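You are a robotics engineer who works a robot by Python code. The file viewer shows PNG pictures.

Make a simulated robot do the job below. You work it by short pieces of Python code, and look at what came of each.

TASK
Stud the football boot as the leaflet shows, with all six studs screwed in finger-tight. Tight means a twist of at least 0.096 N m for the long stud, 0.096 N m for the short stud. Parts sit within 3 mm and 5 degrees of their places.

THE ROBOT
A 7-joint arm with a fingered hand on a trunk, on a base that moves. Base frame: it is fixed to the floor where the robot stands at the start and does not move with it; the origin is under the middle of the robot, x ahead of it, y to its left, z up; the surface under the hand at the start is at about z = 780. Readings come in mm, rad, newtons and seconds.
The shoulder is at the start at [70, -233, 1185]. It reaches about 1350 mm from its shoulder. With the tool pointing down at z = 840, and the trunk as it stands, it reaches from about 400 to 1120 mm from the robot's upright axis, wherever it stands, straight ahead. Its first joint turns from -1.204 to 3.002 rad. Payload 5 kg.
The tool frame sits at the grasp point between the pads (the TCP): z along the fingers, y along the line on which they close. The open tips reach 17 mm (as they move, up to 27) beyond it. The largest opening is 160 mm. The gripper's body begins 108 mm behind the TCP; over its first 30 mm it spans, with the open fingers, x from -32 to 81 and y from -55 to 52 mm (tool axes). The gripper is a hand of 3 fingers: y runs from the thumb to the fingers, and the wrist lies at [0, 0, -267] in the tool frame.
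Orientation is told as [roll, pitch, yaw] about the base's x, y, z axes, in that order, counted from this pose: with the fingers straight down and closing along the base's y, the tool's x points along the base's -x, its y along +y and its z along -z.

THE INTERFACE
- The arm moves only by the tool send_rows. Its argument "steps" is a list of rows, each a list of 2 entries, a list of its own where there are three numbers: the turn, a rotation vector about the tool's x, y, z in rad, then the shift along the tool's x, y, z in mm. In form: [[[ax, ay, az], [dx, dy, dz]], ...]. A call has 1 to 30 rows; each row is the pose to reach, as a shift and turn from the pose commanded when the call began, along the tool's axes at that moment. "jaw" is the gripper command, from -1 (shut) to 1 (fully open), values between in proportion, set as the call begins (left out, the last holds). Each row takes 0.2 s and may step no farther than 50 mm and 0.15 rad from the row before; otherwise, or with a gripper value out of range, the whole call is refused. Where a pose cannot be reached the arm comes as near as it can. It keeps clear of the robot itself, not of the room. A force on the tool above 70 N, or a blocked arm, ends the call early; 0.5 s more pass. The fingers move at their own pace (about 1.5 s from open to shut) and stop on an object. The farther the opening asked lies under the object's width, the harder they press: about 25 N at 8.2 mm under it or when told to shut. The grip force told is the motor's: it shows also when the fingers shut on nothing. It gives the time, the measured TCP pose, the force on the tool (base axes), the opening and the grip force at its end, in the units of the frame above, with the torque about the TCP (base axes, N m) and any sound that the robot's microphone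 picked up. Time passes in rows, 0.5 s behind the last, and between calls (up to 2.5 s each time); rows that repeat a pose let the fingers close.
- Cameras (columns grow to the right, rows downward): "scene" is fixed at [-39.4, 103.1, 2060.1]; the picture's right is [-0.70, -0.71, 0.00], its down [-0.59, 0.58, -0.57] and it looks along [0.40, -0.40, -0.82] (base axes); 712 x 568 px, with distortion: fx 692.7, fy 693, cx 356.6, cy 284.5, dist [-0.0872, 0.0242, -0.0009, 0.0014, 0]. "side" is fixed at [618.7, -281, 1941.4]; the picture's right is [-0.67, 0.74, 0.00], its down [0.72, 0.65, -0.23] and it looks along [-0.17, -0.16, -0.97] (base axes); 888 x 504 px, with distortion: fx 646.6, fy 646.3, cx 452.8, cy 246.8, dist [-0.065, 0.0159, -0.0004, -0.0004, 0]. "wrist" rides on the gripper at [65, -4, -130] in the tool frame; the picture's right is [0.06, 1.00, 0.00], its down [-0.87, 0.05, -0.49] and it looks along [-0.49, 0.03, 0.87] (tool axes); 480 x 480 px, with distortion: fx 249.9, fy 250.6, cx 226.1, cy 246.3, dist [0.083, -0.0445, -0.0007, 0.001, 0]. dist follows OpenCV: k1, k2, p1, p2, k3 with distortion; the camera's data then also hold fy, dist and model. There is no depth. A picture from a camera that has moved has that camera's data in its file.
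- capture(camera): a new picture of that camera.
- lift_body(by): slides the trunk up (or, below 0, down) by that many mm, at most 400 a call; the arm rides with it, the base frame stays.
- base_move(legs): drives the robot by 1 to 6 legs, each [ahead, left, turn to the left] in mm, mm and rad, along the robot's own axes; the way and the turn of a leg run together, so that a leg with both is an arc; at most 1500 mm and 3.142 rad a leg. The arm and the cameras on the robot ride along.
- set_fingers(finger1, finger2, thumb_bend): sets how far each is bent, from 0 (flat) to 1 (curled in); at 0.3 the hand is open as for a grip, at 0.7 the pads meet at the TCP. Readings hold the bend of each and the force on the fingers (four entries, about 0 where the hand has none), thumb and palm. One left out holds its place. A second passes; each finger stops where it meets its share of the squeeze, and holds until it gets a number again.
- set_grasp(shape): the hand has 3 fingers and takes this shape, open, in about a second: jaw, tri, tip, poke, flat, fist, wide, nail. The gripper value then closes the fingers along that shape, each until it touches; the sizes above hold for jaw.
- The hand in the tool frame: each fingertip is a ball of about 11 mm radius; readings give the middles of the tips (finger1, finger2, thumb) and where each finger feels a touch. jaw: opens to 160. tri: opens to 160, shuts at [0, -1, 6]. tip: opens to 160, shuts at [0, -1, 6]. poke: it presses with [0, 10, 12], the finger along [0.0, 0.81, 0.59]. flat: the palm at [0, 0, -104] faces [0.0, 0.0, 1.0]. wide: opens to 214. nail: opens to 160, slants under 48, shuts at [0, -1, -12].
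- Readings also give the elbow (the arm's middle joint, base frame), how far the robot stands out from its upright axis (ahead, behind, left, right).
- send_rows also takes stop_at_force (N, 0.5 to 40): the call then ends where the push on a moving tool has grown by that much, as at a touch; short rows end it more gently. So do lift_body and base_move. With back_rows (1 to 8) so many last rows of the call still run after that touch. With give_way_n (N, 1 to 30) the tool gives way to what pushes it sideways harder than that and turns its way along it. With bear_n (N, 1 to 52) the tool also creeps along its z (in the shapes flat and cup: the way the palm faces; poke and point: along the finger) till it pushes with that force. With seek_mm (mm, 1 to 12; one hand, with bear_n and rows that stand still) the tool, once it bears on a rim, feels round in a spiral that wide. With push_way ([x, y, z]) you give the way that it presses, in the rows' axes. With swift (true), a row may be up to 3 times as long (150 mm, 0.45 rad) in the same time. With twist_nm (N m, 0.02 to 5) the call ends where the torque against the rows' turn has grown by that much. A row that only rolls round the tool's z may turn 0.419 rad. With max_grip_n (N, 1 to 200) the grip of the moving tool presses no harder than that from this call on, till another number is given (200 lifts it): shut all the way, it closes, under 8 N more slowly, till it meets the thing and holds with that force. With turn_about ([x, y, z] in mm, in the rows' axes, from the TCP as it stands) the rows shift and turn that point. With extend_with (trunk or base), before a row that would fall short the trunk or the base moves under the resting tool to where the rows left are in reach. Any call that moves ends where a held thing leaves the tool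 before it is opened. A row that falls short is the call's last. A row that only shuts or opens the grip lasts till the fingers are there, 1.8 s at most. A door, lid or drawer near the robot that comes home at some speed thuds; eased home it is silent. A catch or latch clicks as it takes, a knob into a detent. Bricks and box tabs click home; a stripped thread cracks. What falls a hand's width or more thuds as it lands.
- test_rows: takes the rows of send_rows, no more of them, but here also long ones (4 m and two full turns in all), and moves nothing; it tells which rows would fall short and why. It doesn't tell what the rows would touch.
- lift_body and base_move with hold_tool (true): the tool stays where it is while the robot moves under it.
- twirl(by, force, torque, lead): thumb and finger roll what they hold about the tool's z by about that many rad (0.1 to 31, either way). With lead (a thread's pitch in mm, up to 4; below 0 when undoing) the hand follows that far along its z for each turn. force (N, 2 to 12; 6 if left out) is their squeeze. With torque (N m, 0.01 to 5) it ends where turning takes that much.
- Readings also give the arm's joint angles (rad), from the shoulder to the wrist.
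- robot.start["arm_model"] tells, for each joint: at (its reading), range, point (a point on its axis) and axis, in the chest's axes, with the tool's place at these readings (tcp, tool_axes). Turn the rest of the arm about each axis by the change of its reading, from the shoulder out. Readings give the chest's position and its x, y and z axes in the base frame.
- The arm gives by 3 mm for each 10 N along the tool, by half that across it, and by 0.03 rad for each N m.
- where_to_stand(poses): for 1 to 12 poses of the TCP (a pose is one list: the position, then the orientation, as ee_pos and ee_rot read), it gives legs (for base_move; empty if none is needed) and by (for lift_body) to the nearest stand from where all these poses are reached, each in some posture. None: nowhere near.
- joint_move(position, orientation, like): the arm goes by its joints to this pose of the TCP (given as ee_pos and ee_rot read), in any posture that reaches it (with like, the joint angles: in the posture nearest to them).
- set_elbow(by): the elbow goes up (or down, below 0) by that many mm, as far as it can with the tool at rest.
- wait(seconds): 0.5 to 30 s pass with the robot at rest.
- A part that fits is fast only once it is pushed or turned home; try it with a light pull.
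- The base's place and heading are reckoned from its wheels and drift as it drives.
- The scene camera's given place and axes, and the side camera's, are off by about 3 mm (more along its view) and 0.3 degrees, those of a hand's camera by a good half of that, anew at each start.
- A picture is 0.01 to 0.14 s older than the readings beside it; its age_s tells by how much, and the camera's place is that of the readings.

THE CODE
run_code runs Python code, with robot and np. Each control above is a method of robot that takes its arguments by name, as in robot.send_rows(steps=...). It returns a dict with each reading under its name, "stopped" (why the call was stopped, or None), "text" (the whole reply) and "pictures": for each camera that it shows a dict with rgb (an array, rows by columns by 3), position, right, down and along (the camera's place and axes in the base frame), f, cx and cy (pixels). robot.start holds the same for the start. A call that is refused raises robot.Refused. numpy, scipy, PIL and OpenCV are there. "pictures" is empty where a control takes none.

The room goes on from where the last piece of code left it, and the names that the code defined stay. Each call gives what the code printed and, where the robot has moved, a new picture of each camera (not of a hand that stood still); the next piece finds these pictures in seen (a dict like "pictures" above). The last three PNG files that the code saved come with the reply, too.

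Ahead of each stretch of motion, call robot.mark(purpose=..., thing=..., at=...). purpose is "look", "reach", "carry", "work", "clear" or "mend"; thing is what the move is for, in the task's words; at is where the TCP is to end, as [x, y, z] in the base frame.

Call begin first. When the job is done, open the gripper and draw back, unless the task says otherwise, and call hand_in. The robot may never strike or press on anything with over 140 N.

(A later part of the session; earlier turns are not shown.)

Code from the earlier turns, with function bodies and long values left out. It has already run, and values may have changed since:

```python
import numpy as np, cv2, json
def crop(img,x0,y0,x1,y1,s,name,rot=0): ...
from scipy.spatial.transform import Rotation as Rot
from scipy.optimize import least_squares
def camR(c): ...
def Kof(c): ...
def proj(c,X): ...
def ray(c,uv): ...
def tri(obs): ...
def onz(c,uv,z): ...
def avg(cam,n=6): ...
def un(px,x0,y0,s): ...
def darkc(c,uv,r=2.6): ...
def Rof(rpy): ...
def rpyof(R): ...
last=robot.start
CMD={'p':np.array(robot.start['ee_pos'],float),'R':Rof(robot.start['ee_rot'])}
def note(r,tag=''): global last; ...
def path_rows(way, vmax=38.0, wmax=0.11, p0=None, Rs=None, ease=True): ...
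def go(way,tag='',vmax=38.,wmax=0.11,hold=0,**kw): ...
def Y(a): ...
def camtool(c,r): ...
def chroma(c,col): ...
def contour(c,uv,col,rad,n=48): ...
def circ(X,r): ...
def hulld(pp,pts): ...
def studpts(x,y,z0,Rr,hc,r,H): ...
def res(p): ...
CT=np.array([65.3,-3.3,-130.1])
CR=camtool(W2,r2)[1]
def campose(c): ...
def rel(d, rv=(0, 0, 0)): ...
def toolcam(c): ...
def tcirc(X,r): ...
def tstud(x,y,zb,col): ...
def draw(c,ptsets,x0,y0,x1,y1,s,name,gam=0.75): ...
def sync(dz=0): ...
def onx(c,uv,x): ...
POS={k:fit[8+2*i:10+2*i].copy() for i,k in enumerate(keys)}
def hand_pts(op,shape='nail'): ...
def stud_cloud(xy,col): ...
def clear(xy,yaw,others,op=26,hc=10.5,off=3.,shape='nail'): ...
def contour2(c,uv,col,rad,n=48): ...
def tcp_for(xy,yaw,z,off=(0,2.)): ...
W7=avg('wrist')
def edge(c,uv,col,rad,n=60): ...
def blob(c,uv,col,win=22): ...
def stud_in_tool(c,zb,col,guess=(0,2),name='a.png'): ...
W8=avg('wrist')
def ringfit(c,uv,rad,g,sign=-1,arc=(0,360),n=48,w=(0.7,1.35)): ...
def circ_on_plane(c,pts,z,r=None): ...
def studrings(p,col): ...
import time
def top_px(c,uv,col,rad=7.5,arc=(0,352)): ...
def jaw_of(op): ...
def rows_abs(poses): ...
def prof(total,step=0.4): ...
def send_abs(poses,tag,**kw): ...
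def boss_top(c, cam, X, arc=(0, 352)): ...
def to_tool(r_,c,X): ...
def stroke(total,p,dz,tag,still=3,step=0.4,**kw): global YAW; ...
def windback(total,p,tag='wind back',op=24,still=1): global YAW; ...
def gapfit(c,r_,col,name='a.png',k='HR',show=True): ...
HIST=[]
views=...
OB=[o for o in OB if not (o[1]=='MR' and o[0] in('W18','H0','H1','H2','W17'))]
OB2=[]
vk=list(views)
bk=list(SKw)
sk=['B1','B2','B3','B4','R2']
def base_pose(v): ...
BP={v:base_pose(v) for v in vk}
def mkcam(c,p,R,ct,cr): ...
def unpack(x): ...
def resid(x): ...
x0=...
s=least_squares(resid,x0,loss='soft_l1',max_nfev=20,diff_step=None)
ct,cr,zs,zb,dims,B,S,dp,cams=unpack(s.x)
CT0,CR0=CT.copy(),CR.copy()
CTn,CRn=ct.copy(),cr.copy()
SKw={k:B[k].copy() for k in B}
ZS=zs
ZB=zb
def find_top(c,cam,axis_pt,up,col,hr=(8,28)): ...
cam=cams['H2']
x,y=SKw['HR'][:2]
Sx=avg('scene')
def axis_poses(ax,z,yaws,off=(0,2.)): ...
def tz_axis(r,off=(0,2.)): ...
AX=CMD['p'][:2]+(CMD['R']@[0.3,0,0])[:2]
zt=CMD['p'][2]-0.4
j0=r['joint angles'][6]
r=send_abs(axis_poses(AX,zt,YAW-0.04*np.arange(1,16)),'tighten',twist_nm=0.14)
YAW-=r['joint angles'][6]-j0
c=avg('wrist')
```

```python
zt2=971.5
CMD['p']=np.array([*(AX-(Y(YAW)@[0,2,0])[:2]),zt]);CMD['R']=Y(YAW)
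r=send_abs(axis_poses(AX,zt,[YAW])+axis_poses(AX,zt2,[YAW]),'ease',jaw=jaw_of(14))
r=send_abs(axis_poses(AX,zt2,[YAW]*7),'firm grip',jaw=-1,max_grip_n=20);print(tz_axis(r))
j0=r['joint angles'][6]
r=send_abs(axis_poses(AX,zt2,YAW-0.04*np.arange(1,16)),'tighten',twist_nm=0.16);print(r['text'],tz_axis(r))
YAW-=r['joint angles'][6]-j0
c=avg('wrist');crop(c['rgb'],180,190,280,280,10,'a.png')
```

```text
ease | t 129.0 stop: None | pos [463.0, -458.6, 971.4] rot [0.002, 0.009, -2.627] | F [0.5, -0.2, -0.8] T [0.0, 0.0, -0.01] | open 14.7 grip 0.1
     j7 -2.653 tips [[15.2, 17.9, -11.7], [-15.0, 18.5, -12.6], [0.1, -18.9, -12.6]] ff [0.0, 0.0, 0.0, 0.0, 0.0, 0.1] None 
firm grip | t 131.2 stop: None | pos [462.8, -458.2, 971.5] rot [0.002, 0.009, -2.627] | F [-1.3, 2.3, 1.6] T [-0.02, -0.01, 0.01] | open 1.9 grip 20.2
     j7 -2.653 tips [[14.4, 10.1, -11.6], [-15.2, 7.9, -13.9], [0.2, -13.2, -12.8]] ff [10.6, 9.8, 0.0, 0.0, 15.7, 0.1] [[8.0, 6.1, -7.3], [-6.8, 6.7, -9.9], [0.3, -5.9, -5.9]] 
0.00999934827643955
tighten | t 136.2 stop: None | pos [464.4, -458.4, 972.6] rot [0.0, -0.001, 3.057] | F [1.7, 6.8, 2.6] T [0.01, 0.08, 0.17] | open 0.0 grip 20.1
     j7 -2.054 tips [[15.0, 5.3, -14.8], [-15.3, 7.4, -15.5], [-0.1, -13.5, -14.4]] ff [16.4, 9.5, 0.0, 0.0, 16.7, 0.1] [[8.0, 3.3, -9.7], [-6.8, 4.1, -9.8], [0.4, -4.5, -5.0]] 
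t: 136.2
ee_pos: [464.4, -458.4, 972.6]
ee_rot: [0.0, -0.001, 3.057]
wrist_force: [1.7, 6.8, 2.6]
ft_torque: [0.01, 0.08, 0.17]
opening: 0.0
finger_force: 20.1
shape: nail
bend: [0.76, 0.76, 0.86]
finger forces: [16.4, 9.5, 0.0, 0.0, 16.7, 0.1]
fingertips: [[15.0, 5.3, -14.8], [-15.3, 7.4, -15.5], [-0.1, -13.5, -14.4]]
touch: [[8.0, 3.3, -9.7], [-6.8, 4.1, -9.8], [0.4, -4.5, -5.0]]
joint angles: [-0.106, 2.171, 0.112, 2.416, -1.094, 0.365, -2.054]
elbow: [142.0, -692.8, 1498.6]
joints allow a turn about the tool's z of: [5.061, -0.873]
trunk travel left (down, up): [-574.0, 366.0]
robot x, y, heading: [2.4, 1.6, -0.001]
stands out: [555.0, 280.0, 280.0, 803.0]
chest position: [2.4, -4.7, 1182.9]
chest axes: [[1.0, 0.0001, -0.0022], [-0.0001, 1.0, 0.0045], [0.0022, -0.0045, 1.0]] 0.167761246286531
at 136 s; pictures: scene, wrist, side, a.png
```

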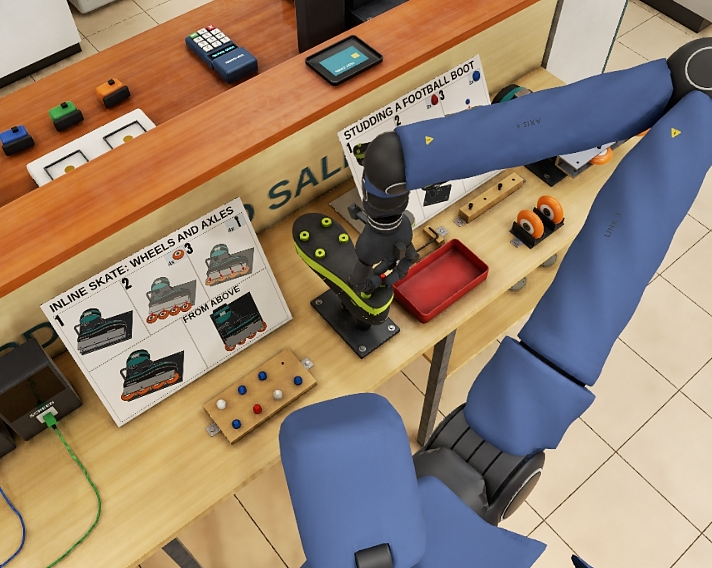

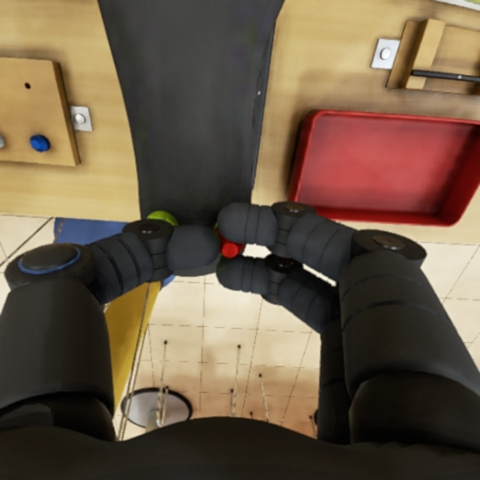

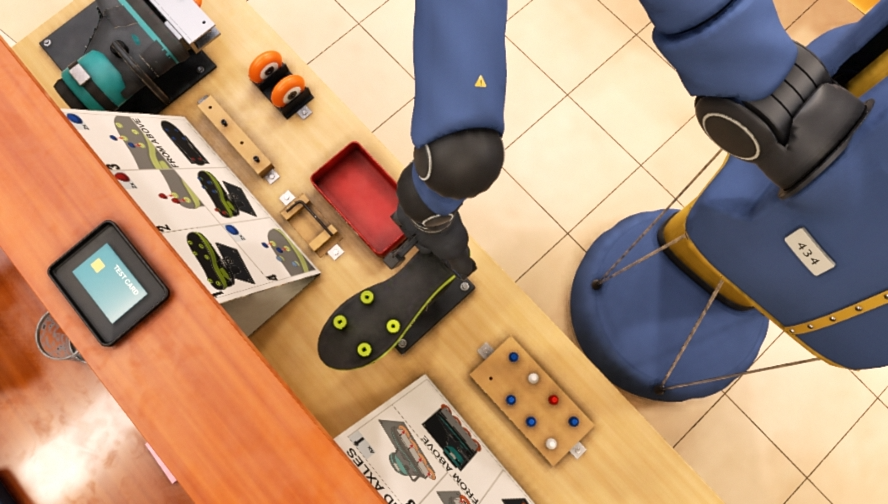

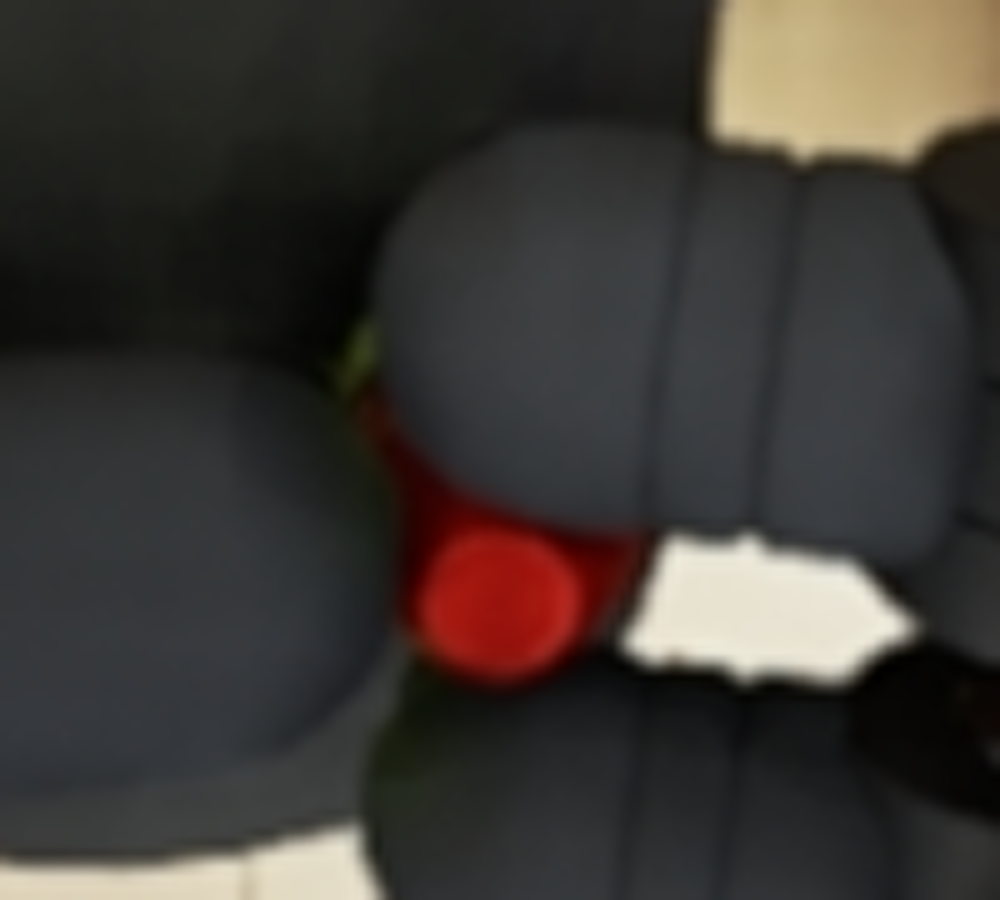

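```python
HT={'R':17,'B':12,'W':14}
def stud_cloud(xy,col):
    H=HT[col]; o=[]
    for h in np.linspace(0,H,9): o.append(circ([xy[0],xy[1],h],8.8 if h<=7 else 8.8-(h-7)/(H-7)*4.6))
    for h in (0,-3): o.append(circ([xy[0],xy[1],h],10))
    return np.concatenate(o)
yaws=np.arange(-180,180,10)
print(' '*18,' '.join('%3d'%(y/10) for y in yaws))
done=[(SKw['HR'],'R')]
for k,col in [('HL','R'),('MR','B'),('ML','B'),('TR','B'),('TL','B')]:
    for sh,op,hc,off in [('nail',4,15,2),('nail',4,11,2),('nail',22,12,2),('tip',6,9,0),('tip',24,9,0),('tip',24,14,0)]:
        print('%s %-4s op%2d hc%2d '%(k,sh,op,hc),' '.join('%3.0f'%min(30,clear(SKw[k],np.radians(y),done,op=op,hc=hc,off=off,shape=sh)) for y in yaws))
    done.append((SKw[k],col))
```

```text
-18 -17 -16 -15 -14 -13 -12 -11 -10  -9  -8  -7  -6  -5  -4  -3  -2  -1   0   1   2   3   4   5   6   7   8   9  10  11  12  13  14  15  16  17
HL nail op 4 hc15   -0  -5  -6  -4  -0   3   6   7   9  12  14  17  15  11   7   1  -4  -8  -8  -4   2   7  11  15  17  14  11   9   7   6   3  -0  -4  -6  -5   0
HL nail op 4 hc11   -2  -7  -9  -6  -2   2   4   6   8  10  13  16  13  10   5  -0  -6 -11 -11  -6   0   5  10  14  16  13  10   8   6   4   1  -2  -6  -9  -7  -2
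HL nail op22 hc12   -3 -10  -9  -7  -3   1   4   8  12  16  20  17  13   9   4  -1  -7 -11 -11  -6  -1   4   9  13  18  20  16  12   7   4   1  -3  -7  -9 -10  -3
HL tip  op 6 hc 9    3  -1  -3  -3  -0   2   3   6   8  12  15  16  14  11   7   3  -1  -3  -3  -0   4   7  11  14  16  15  12   8   5   3   2  -0  -3  -3  -1   3
HL tip  op24 hc 9   -1  -7  -9  -6  -4  -0   4   8  13  17  21  17  13   9   4   0  -5  -9  -9  -4   0   5   9  13  17  21  17  13   8   3  -1  -4  -7  -9  -7  -1
HL tip  op24 hc14    1  -3  -5  -4  -2   1   5   9  14  18  22  18  14  10   6   2  -2  -5  -5  -2   2   6  10  14  18  22  18  14   9   5   1  -2  -4  -5  -3   1
MR nail op 4 hc15   30  30  30  30  30  30  30  30  30  30  30  30  30  30  30  30  30  30  30  30  30  30  30  30  30  30  30  30  30  30  30  30  30  30  30  30
MR nail op 4 hc11   30  30  30  30  30  30  30  30  30  30  30  30  30  30  30  30  30  30  30  30  30  30  30  30  30  30  30  30  30  30  30  30  30  30  30  30
MR nail op22 hc12   30  30  30  30  30  30  30  30  30  30  30  30  30  30  30  30  30  30  30  30  30  30  30  30  30  30  30  30  30  30  30  30  30  30  30  30
MR tip  op 6 hc 9   30  30  30  30  30  30  30  30  30  30  30  30  30  30  30  30  30  30  30  30  30  30  30  30  30  30  30  30  30  30  30  30  30  30  30  30
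MR tip  op24 hc 9   30  30  30  30  30  30  30  30  30  30  30  30  30  30  30  30  30  30  30  30  30  30  30  30  30  30  30  30  30  30  30  30  30  30  30  30
MR tip  op24 hc14   30  30  30  30  30  30  30  30  30  30  30  30  30  30  30  30  30  30  30  30  30  30  30  30  30  30  30  30  30  30  30  30  30  30  30  30
ML nail op 4 hc15   14  11  10  12  15  19  23  25  27  29  30  30  30  25  19  14  10   7   7  10  14  19  25  30  30  30  29  27  25  22  19  14  11  10  11  14
ML nail op 4 hc11   11   8   8   9  13  17  22  24  26  29  30  30  29  23  17  11   7   5   5   7  12  18  24  30  30  30  28  26  24  21  17  12   9   8   9  12
ML nail op22 hc12    5   2   3   6  12  17  21  25  28  30  30  30  29  23  16   9   3  -1  -1   3  10  17  24  30  30  30  30  28  24  21  16  11   6   3   2   6
ML tip  op 6 hc 9   17  15  14  15  17  19  22  24  26  29  30  30  30  27  22  19  16  14  14  16  19  23  27  30  30  30  29  26  24  21  19  16  15  14  15  18
ML tip  op24 hc 9   11   8   8  10  13  17  21  24  29  30  30  30  29  24  19  14  10   8   8  10  14  19  25  30  30  30  30  28  24  20  16  13  10   8   9  12
ML tip  op24 hc14   15  12  12  13  15  18  21  25  30  30  30  30  30  26  21  17  14  11  11  14  17  21  26  30  30  30  30  29  25  21  18  15  13  12  12  15
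TR nail op 4 hc15   24  27  27  24  22  16  11   7   4   4   6  10  15  21  26  30  27  25  22  21  18  15  12   8   7   7  10  11   8   7   8  11  15  18  20  22
TR nail op 4 hc11   24  26  25  21  21  15   9   4   1   1   3   8  14  20  25  29  27  24  22  20  17  14   9   5   4   5   8   8   5   4   5   8  13  17  19  21
TR nail op22 hc12   27  25  19  15  14  14   7   1  -4  -4   0   6  13  19  25  29  30  28  23  19  17  13   8   4  -1  -1   2   3  -1  -1   3   8  12  16  20  23
TR tip  op 6 hc 9   24  27  30  27  23  19  15  12  11  11  12  15  18  22  26  29  28  25  22  19  17  15  12  11  10  11  14  15  12  10  11  12  14  17  19  21
TR tip  op24 hc 9   28  30  27  24  21  16  11   7   5   4   7  10  15  20  25  29  30  29  25  20  16  12   9   6   5   5   8   9   5   5   6   8  12  16  20  24
TR tip  op24 hc14   29  30  29  26  22  18  14  10   8   8  10  13  17  21  26  30  30  30  26  21  17  14  11   9   8   9  12  12   9   8   9  11  13  17  21  25
TL nail op 4 hc15   11   8   7   9  12  14   9   5   3   4   8  12  18  22  16  11   7   4   4   7  11  14  10   7   7   8  12   9   7   7   9  12   9   7   8  11
TL nail op 4 hc11    8   5   4   6  10  12   6   3   1   2   5  10  16  20  14   9   4   2   2   4   9  12   7   5   4   6   9   7   4   4   6   9   6   4   6   9
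TL nail op22 hc12    3  -1  -0   4   9  11   5  -1  -4  -3   3   9  15  13  14   7   1  -4  -3   1   7  11   6   2  -1  -0   5   1  -2   0   5   8   4  -0  -0   3
TL tip  op 6 hc 9   15  12  11  12  13  15  14  11  10  11  13  16  20  23  19  16  13  11  11  13  16  14  12  11  11  12  16  13  11  10  11  13  11  11  12  15
TL tip  op24 hc 9    9   6   5   7   9  13   9   6   4   5   8  12  17  21  16  11   7   5   5   8  11  11   7   5   5   6  10   7   5   5   7   9   6   5   6   9
TL tip  op24 hc14   12   9   9  10  12  14  12   9   8   9  11  15  19  22  18  14  11   9   9  11  14  12  10   9   8  10  13  11   8   8   9  11  10   9  10  13
at 136 s; pictures: none, as the robot has not moved
```

```python
def campose(c):
    R=(CR0.T@camR(c)).T
    return np.array(c['position'])-R@CT0,R
def toolcam(c):
    d=dict(c); d['position']=CTn.copy(); d['right'],d['down'],d['along']=CRn; return d
T=toolcam(W8);DIM={'R':(8.3,6.8,4.2,16.5),'B':(8.3,5.5,4.1,11.3)}
print('check on first pick',stud_in_tool(W8,-0.9,'R'),stud_in_tool(W7,2.6,'R'))
def est(r_,c): return (np.array(r_['ee_pos'])+campose(c)[0])/2
def ypath(way,vmax=36.,wmax=0.13,sm=20):
    # way: list of (pos,yaw); upright tool, yaw unwrapped from YAW
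    pts=np.array([np.r_[CMD['p'],YAW]]+[np.r_[w[0],w[1]] for w in way],float);dense=[]
    for a,b in zip(pts[:-1],pts[1:]):
        n=max(2,int(max(np.linalg.norm(b[:3]-a[:3])/(vmax),abs(b[3]-a[3])/wmax)*40))
        dense+=[a+(b-a)*s for s in np.linspace(0,1,n,endpoint=False)]
    dense=np.array(dense+[pts[-1]]);k=min(sm,len(dense)-2)
    if len(way)>1:
        pad=np.r_[2*dense[0]-dense[k:0:-1],dense,2*dense[-1]-dense[-2:-k-2:-1]];dense=np.array([np.convolve(pad[:,j],np.ones(2*k+1)/(2*k+1),'valid') for j in range(4)]).T
    d=np.diff(dense,axis=0);L=np.r_[0,np.cumsum(np.maximum(np.linalg.norm(d[:,:3],axis=1)/vmax,abs(d[:,3])/wmax)+1e-9)]
    n=int(np.ceil(L[-1]))+2;w=np.ones(n)
    if n>=4: w[0]=w[-1]=0.35;w[1]=w[-2]=0.7
    s=np.cumsum(w)/w.sum()*L[-1];q=np.array([np.interp(s,L,dense[:,j]) for j in range(4)]).T
    return [(x[:3],Y(x[3])) for x in q]
def ygo(way,tag,pre=0,post=[],vmax=36.,wmax=0.13,test=False,**kw):
    global YAW
    poses=[(CMD['p'].copy(),CMD['R'])]*pre+ypath(way,vmax,wmax)+post
    if test: print(len(poses),robot.test_rows(steps=rows_abs(poses[:30]))['text']);return
    r=send_abs(poses,tag,**kw);YAW=way[-1][1];return r
print(YAW,CMD['p'])
yw=np.radians(50);xy=POS['R2']
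CMD['p']=(CMD['p']*2+np.array(last['ee_pos']))/3
way=[(CMD['p']+[0,0,36],YAW),([478,-335,1008],2.1),([498,-190,920],1.3),(tcp_for(xy,yw,835),yw),(tcp_for(xy,yw,806),yw)]
post=[(tcp_for(xy,yw,z),Y(yw)) for z in (801,798,797)]
ygo(way,'to R2',pre=2,post=post,test=True)
```

```text
check on first pick (array([ 1.248,  2.364, -0.366]), np.float64(1.0504761063549657)) (array([ 1.709,  2.357, -0.369]), np.float64(0.8477447200890241))
3.0649999999999995 [ 464.57  -457.652  971.5  ]
26 every row is in reach
fingertips at the last pose, as now bent (base frame): [[494.0, -165.0, 812.0], [513.0, -142.0, 813.0], [519.0, -167.0, 812.0]]
at 136 s; pictures: scene, wrist, side, a.png
```

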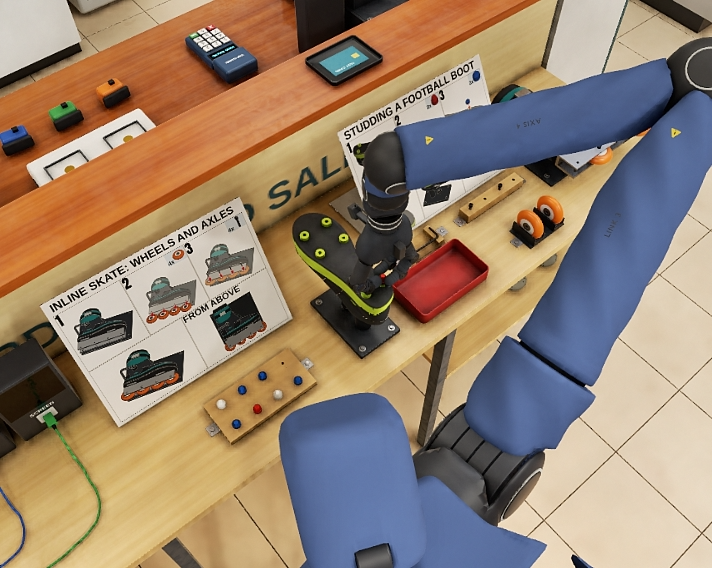

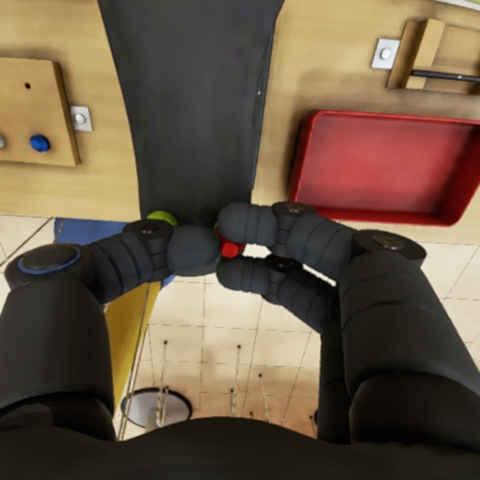

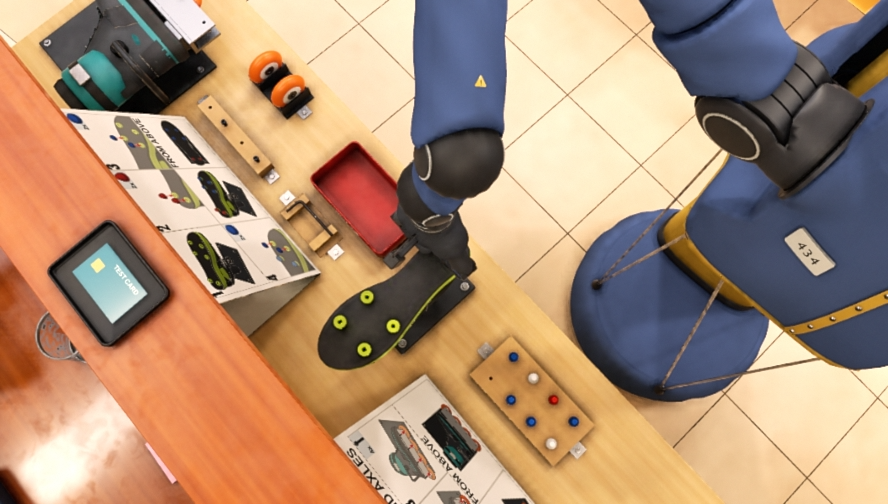

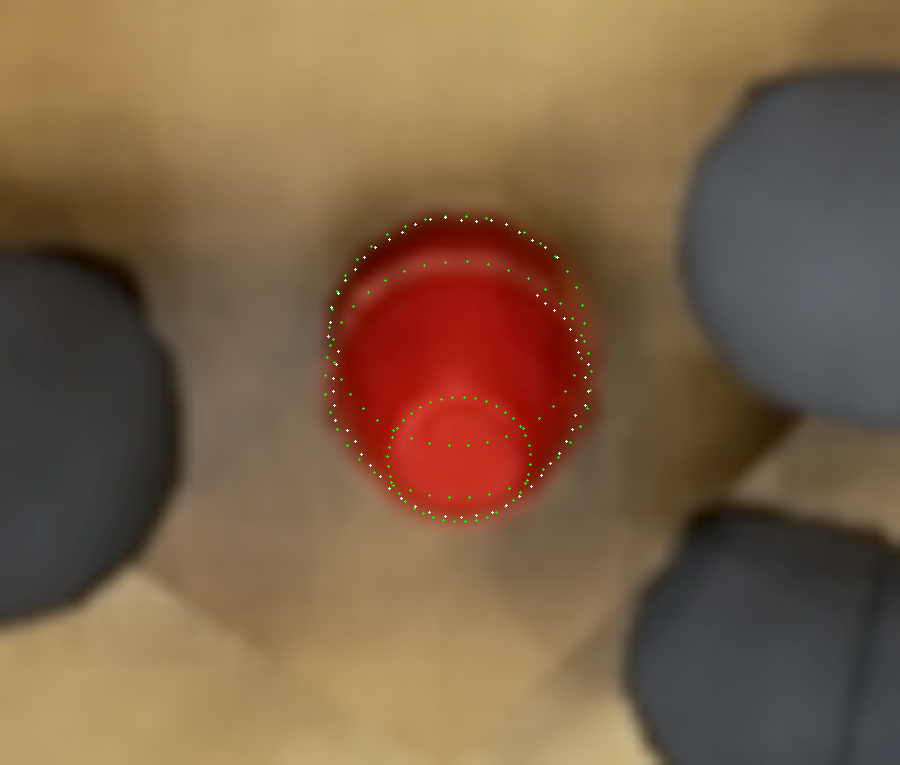

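```python
import re
rng=np.random.default_rng(0)
def cmd_pose(n=14):
    D=[]
    for i in range(n):
        rv=np.r_[rng.uniform(-.5,.5,2),rng.uniform(-1.2,1.2)];sh=np.r_[rng.uniform(-130,130,2),rng.uniform(-150,0)]
        t=robot.test_rows(steps=[[rv.tolist(),sh.tolist()]])['text']
        m=re.search(r'\(base frame\): (\[\[.*?\]\])',t)
        if m: D.append((rv,sh,np.array(json.loads(m.group(1)))))
    R_=Rof(last['ee_rot']);p_=np.array(last['ee_pos']);F=np.array(last['fingertips'])
    def rs(x):
        R=Rot.from_rotvec(x[3:6]).as_matrix()@R_;f=x[6:].reshape(3,3)
        return np.concatenate([((f@Rot.from_rotvec(rv).as_matrix().T+sh)@R.T+x[:3]-o).ravel() for rv,sh,o in D]+[(f-F).ravel()*0.5])
    s=least_squares(rs,np.r_[p_,0,0,0,F.ravel()])
    return s.x[:3],Rot.from_rotvec(s.x[3:6]).as_matrix()@R_,np.std(s.fun),len(D)
def resync():
    global YAW
    p,R,e,n=cmd_pose();CMD['p'],CMD['R']=p,R;y=rpyof(R)[2];YAW=y+2*np.pi*np.round((YAW-y)/(2*np.pi))
    print('commanded',p,rpyof(R),round(e,2),n,'measured',last['ee_pos'],last['ee_rot'])
t0=time.time();resync();print(time.time()-t0)
way=[(CMD['p']+[0,0,36],YAW),([478,-335,1008],2.1),([498,-190,920],1.3),(tcp_for(xy,yw,835),yw),(tcp_for(xy,yw,806),yw)]
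ygo(way,'to R2',pre=2,post=post,test=True)
```

```text
commanded [ 464.78  -459.607  971.825] [-0.002  0.005  3.055] 0.29 14 measured [464.4, -458.4, 972.6] [0.0, -0.001, 3.057]
3.7975475788116455
26 every row is in reach
fingertips at the last pose, as now bent (base frame): [[490.0, -163.0, 811.0], [509.0, -140.0, 812.0], [515.0, -165.0, 811.0]]
at 136 s; pictures: scene, wrist, side
```

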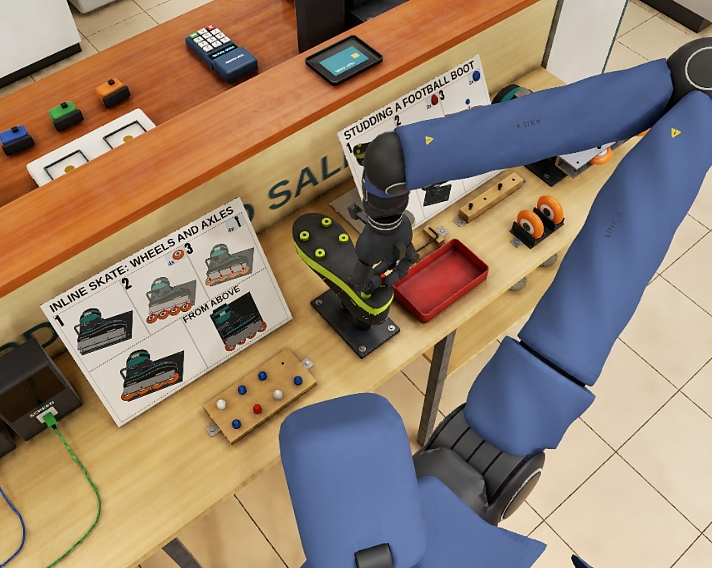

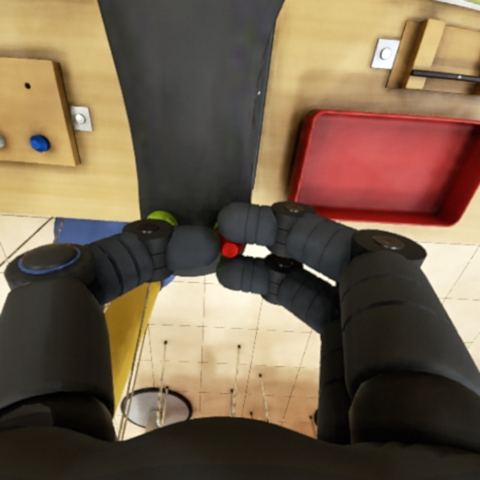

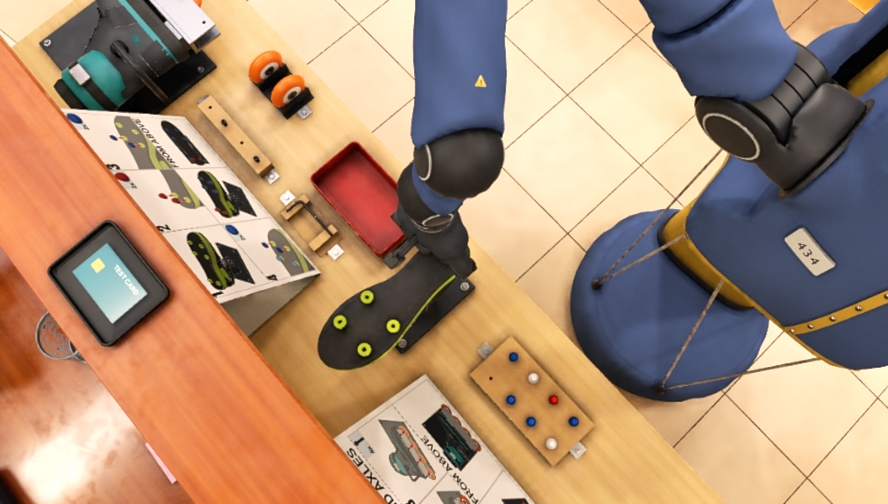

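```python
def release(what,up=36,op=27):
    p=CMD['p'].copy();robot.mark(purpose="clear",thing=what,at=[round(float(v),1) for v in p+[0,0,up]])
    return send_abs([(p+[0,0,z*up],Y(YAW)) for z in (0,0.03,0.2,0.6,1)],'release',jaw=jaw_of(op))
release("first long (red) stud")
robot.mark(purpose="reach",thing="second long (red) stud",at=[round(float(v),1) for v in tcp_for(xy,yw,794)])
way=[([478,-335,1008],2.1),([498,-190,920],1.3),(tcp_for(xy,yw,840),yw),(tcp_for(xy,yw,806),yw)]
r=ygo(way,'to R2',post=post)
c=avg('wrist');e=est(r,c);print(e,CMD['p']);cR2=(c,r)
print(stud_in_tool(c,e[2]-ZB,'R'))
```

```text
release | t 138.8 stop: None | pos [464.6, -459.5, 1009.1] rot [-0.001, 0.0, 3.059] | F [0.6, -0.4, 0.3] T [-0.01, 0.02, -0.01] | open 27.5 grip 0.1
     j7 -2.073 tips [[14.3, 25.2, -10.8], [-15.1, 22.9, -11.5], [0.5, -26.2, -12.9]] ff [0.0, 0.0, 0.0, 0.1, 0.1, 0.0] None 
to R2 | t 143.6 stop: None | pos [504.5, -155.7, 798.5] rot [0.004, 0.0, 0.87] | F [0.4, 0.0, 0.0] T [0.02, -0.01, -0.03] | open 27.5 grip 0.1
     j7 0.827 tips [[14.3, 25.2, -10.8], [-15.1, 22.9, -11.5], [-0.2, -25.0, -12.4]] ff [0.0, 0.0, 0.0, 0.0, 0.0, 0.0] None 
[ 504.896 -155.66   798.224] [ 504.415 -155.934  797.   ]
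(array([ 0.032,  2.271, -0.367]), np.float64(1.112265634744556))
at 144 s; pictures: scene, wrist, side, a.png
```

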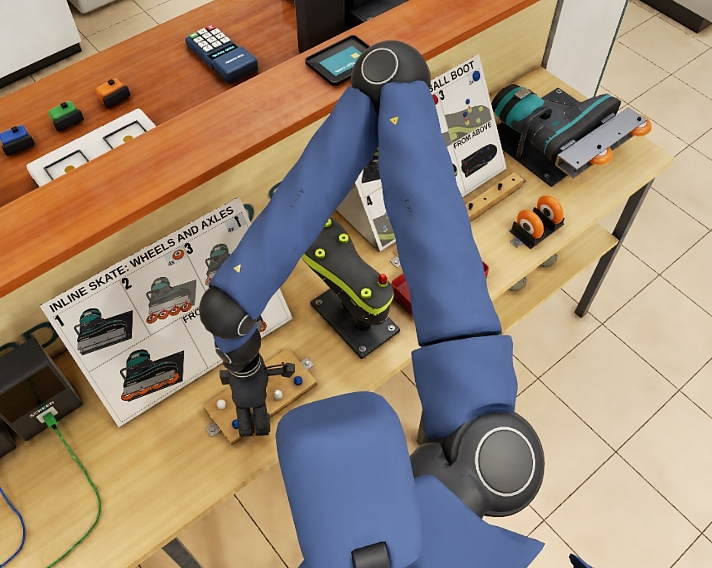

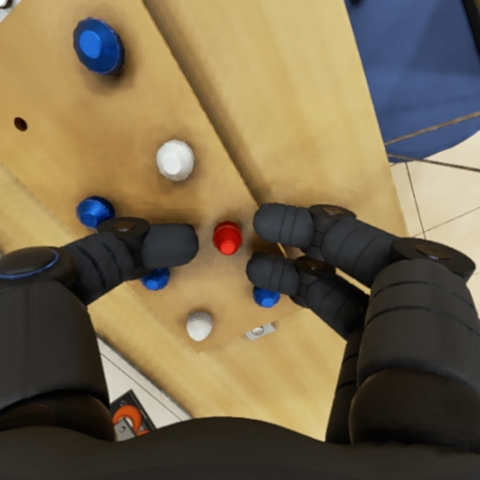

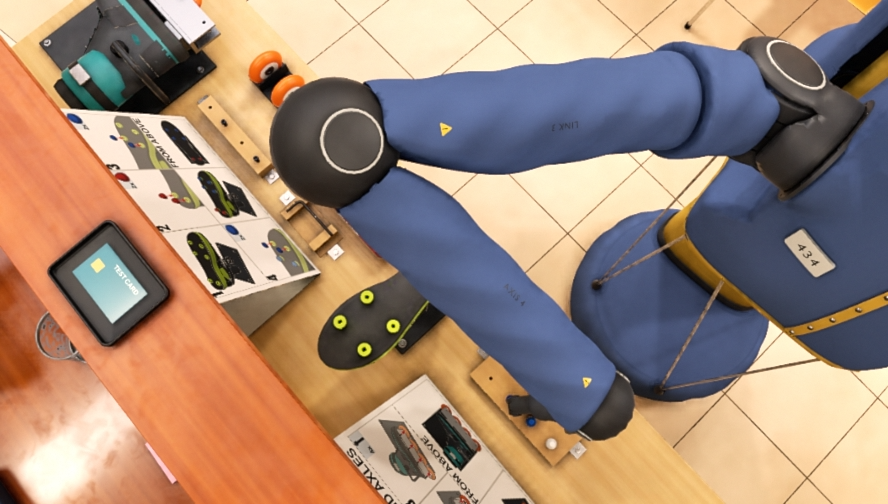

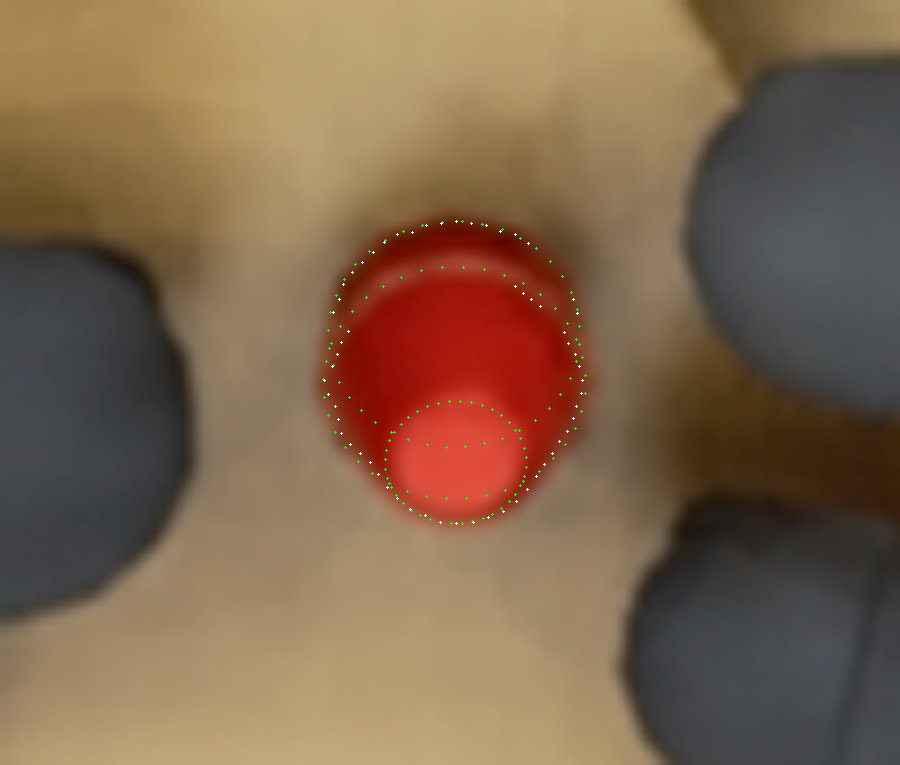

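```python
def touch_block(dx,dy,z_now):
    first=max(0.6,z_now-795.3)
    rows=[[[0,0,0],[dx,dy,first*0.5]]]+[[[0,0,0],[dx,dy,first+0.6*i]] for i in range(9)]
    r=note(robot.send_rows(steps=rows,stop_at_force=1.5),'touch');print(r['finger forces'],r.get('touch'));return r
def close_on(col,up=0.7,g=10):
    r=note(robot.send_rows(steps=[[[0,0,0],[0,0,-up]]]*5,jaw=-1,max_grip_n=g),'close');print(r['fingertips'],r['finger forces'],r.get('touch'));return r
r=touch_block(0,0,e[2])
assert r['stopped'] and r['ee_pos'][2]<795.5
r=close_on('R')
c=avg('wrist');crop(c['rgb'],160,180,300,300,7,'a.png');print(est(r,c))
pts=ringfit(c,(228,250),7.7,c['fl'][...,0],arc=(0,352));print('top',circ_on_plane(T,pts,-16.5))
```

```text
touch | t 145.4 stop: stopped in row 7: the force on the tool changed by as much as was asked; the commanded pose now lies on the row's line, as far along as the tool got | pos [504.4, -156.1, 792.4] rot [0.004, 0.0, 0.87] | F [-0.1, -0.1, 1.4] T [0.02, 0.01, -0.04] | open 27.1 grip 0.0
[0.3, 0.6, 0.0, 0.0, 0.1, 0.0] [[11.1, 17.3, -0.6], [-17.2, 16.3, -1.5], None]
close | t 146.9 stop: None | pos [505.8, -154.8, 793.9] rot [0.004, 0.0, 0.87] | F [0.2, -0.7, -0.6] T [0.02, 0.01, -0.01] | open 4.8 grip 6.8
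[[15.1, 11.2, -11.3], [-15.4, 10.2, -13.0], [-0.3, -14.7, -13.5]] [3.0, 1.7, 0.0, 0.0, 3.8, 0.1] [[7.5, 6.1, -7.7], [-6.3, 5.8, -9.3], [-1.8, -6.3, -9.8]]
[ 505.946 -155.04   793.807]
top (array([0.957, 2.972, 4.162]), np.float64(0.1562213122543053))
at 147 s; pictures: scene, wrist, side, a.png
```

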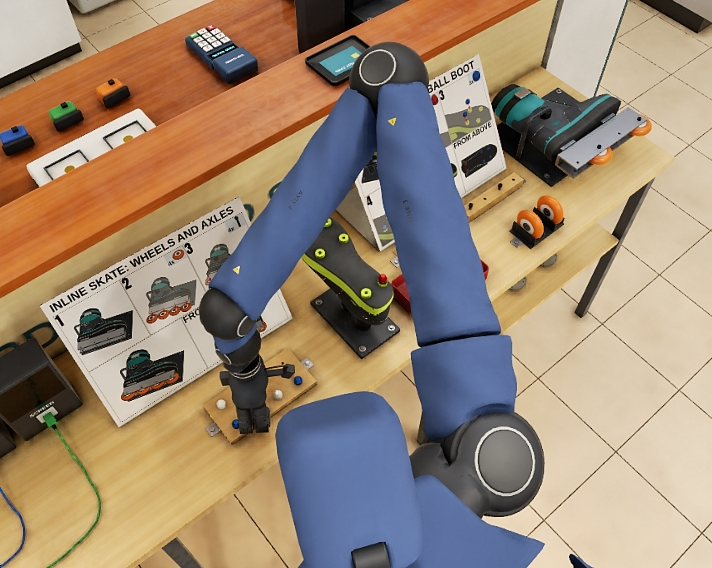

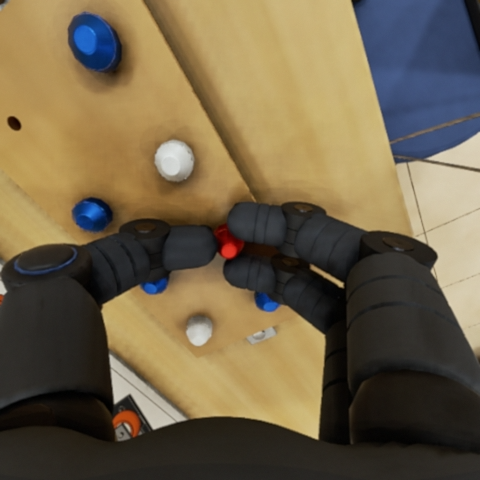

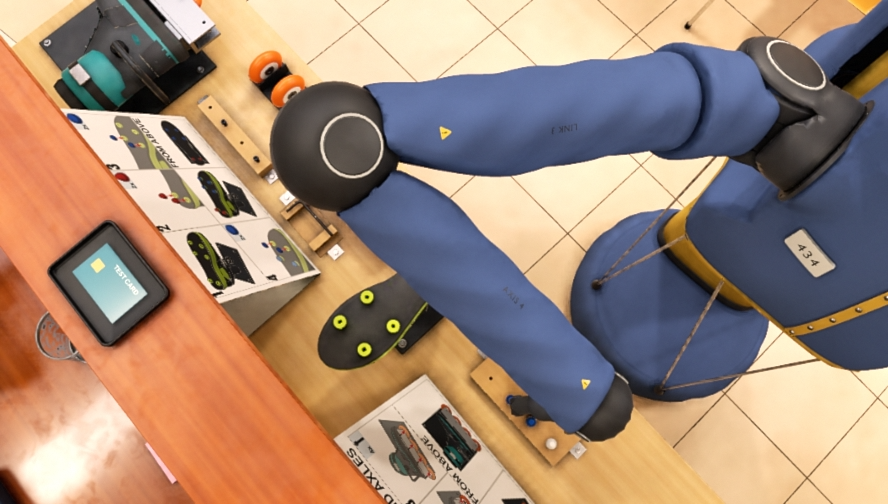

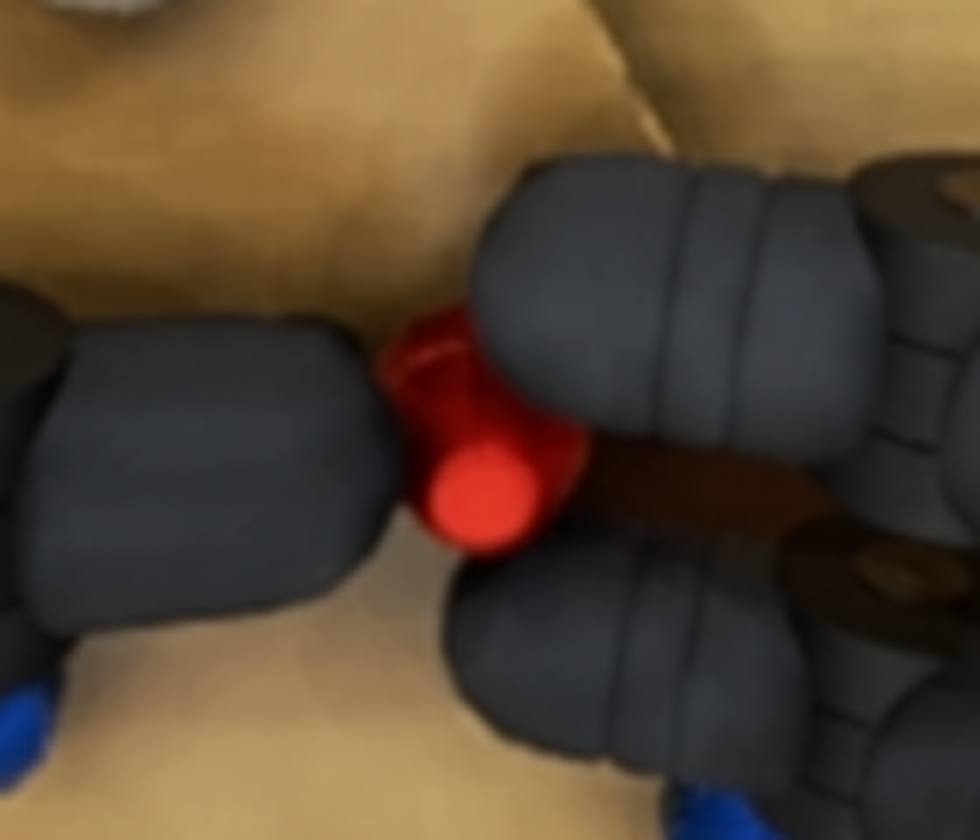

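```python
def carry(k,yw,mids,what,zs=1002):
    resync();p=CMD['p'].copy();tgt=tcp_for(SKw[k],yw,zs,off=(0,2.4))
    robot.mark(purpose="carry",thing=what,at=[round(float(v),1) for v in tcp_for(SKw[k],yw,976,off=(0,2.4))])
    global YAW
    lift=[(p+[0,0,d],Y(YAW)) for d in (1,4,10)]
    sv=CMD['p'].copy();CMD['p']=p+[0,0,10]
    poses=lift+ypath([(p+[0,0,45],YAW)]+mids+[(tgt+[0,0,12],yw),(tgt,yw)],vmax=34)
    CMD['p']=sv
    t=robot.test_rows(steps=rows_abs(poses))['text'];print(len(poses),t);assert 'every row is in reach' in t
    r=send_abs(poses,'carry');YAW=yw;return r
yw=np.radians(115)
r=carry('HL',yw,[([495,-195,935],1.15),([480,-320,1018],1.65)],"second long (red) stud")
c=avg('wrist');e=est(r,c);print(e,CMD['p']);cHL=(c,r)
crop(c['rgb'],160,160,320,300,7,'a.png')
```

```text
commanded [ 504.573 -155.68   793.131] [ 0.    -0.001  0.873] 0.25 14 measured [505.8, -154.8, 793.9] [0.004, 0.0, 0.87]
17 every row is in reach
fingertips at the last pose, as now bent (base frame): [[467.0, -437.0, 1014.0], [455.0, -410.0, 1015.0], [484.0, -413.0, 1016.0]]
carry | t 150.8 stop: None | pos [469.3, -420.1, 1000.9] rot [0.003, -0.003, 2.007] | F [0.4, 0.0, -0.6] T [0.02, -0.04, -0.02] | open 0.0 grip 10.0
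     j7 -0.918 tips [[15.1, 7.7, -12.5], [-14.5, 6.8, -12.5], [0.1, -14.4, -13.1]] ff [4.9, 4.8, 0.1, 0.0, 7.5, 0.0] [[7.7, 4.7, -8.8], [-7.6, 3.9, -9.3], [0.4, -5.0, -7.3]] 
[ 470.063 -420.193 1000.917] [ 470.755 -419.135 1002.   ]
at 151 s; pictures: scene, wrist, side, a.png
```

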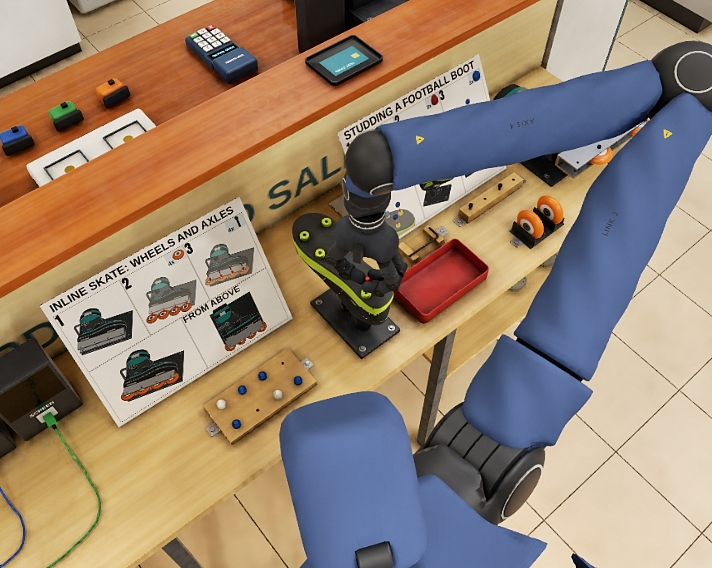

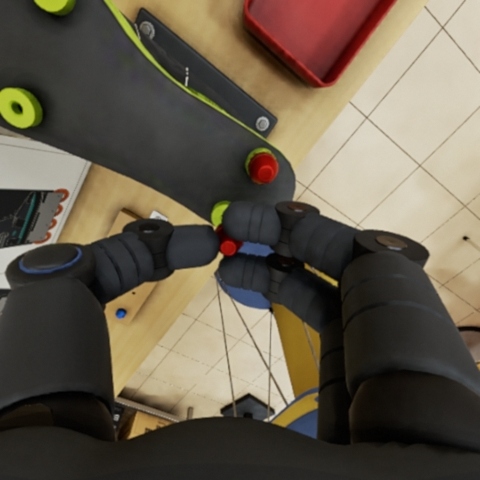

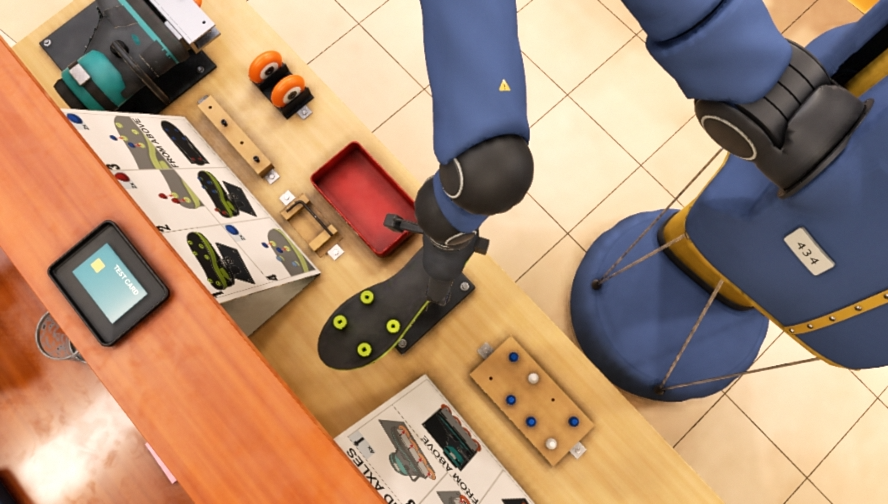

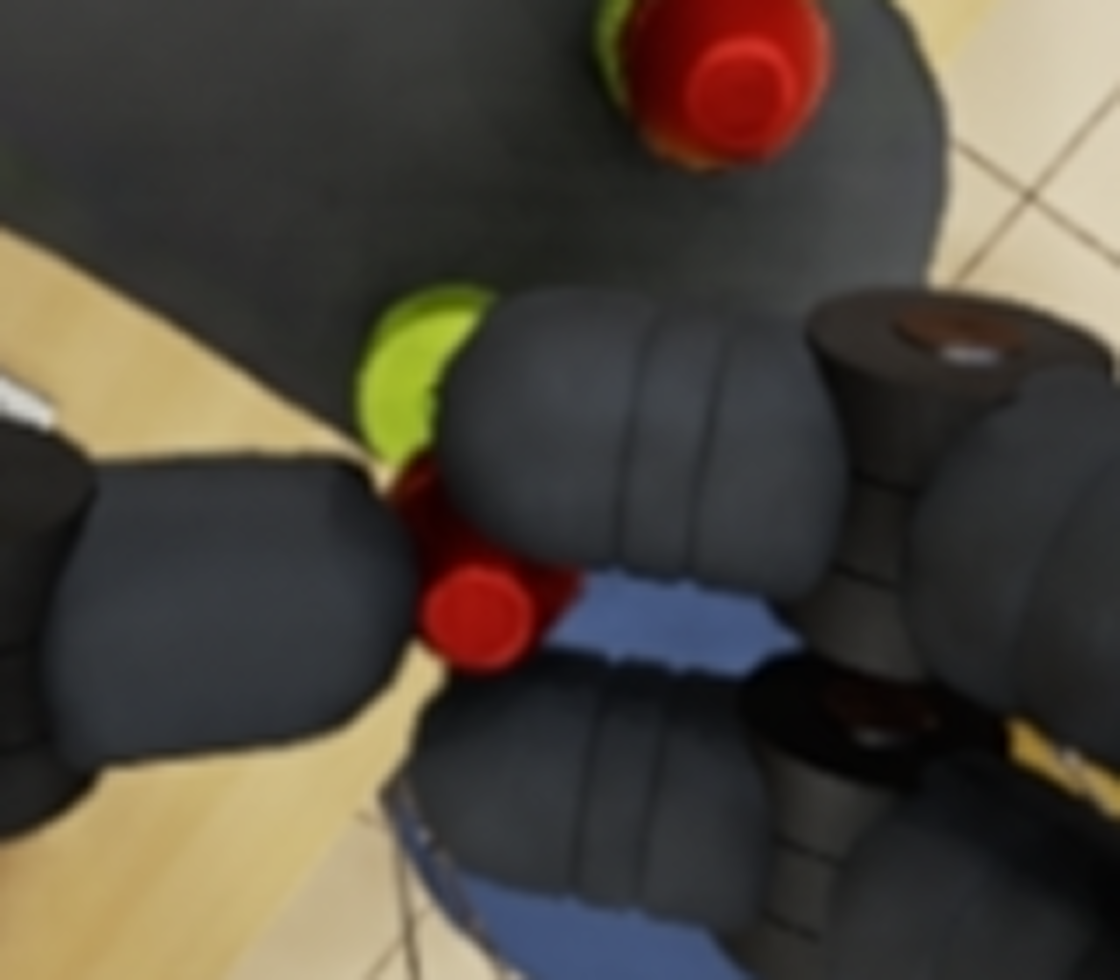

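```python
def held(c,r,col,uv,name='b.png'):
    f=np.array(r['fingertips']);y0=2.3
    xs=((f[0,1]-y0)**2-(f[1,1]-y0)**2)/60.
    g=c['fl'][...,0] if col=='R' else c['fl'][...,2]
    pts=ringfit(c,uv,7.6,g,arc=(0,352))
    zs_=np.arange(-20,-4,0.25);X=np.array([circ_on_plane(T,pts,z)[0] for z in zs_[::8]]);
    z=np.interp(-(xs+0.5),-X[:,0],zs_[::8]);x=circ_on_plane(T,pts,z)[0]
    return xs,z,x,pts
xs,ztop,xt,pt=held(c,r,'R',(228,247.5));print('x by fingers',xs,'top z',ztop,xt)
X=to_tool(r,c,SKw['HL']);print('HL by pose',X)
pts=boss_top(c,T,X,arc=(140,215));print('HL left arc',circ_on_plane(T,pts,X[2],9.77))
pf=boss_top(c,T,X+[0,0,6],arc=(215,275));print('HL foot',circ_on_plane(T,pf,X[2]+6,9.77))
Xm=to_tool(r,c,SKw['ML']);pm=boss_top(c,T,Xm,arc=(120,300));print('ML',Xm,circ_on_plane(T,pm,Xm[2],9.77))
Xh=to_tool(r,c,SKw['HR']+[0,0,17]);ph=ringfit(c,proj(T,Xh)[0],7.6,c['fl'][...,0],arc=(0,352));print('HR top',Xh,circ_on_plane(T,ph,Xh[2]))
draw(c,[(pts,(255,0,255)),(pf,(255,0,255)),(pt,(0,255,0)),(proj(T,tstud(0.3,2.3,ztop+16.5,'R')),(255,255,255)),(proj(T,circ(X,9.77)),(0,255,255))],195,190,265,265,14,'a.png')
```

```text
x by fingers 0.14850000000000005 top z -13.232583906899139 [0.649 2.65  4.293]
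HL by pose [-0.571  1.231 31.715]
HL left arc (array([-1.007,  1.044]), np.float64(0.6052165319464214))
HL foot (array([15.221, -6.22 ]), np.float64(0.7253401562122355))
ML [  55.847 -116.749   31.192] (array([  55.041, -115.944]), np.float64(1.0333845679591533))
HR top [34.676 21.812 14.671] (array([33.93 , 21.788,  4.488]), np.float64(0.40016277531793065))
at 151 s; pictures: a.png
```

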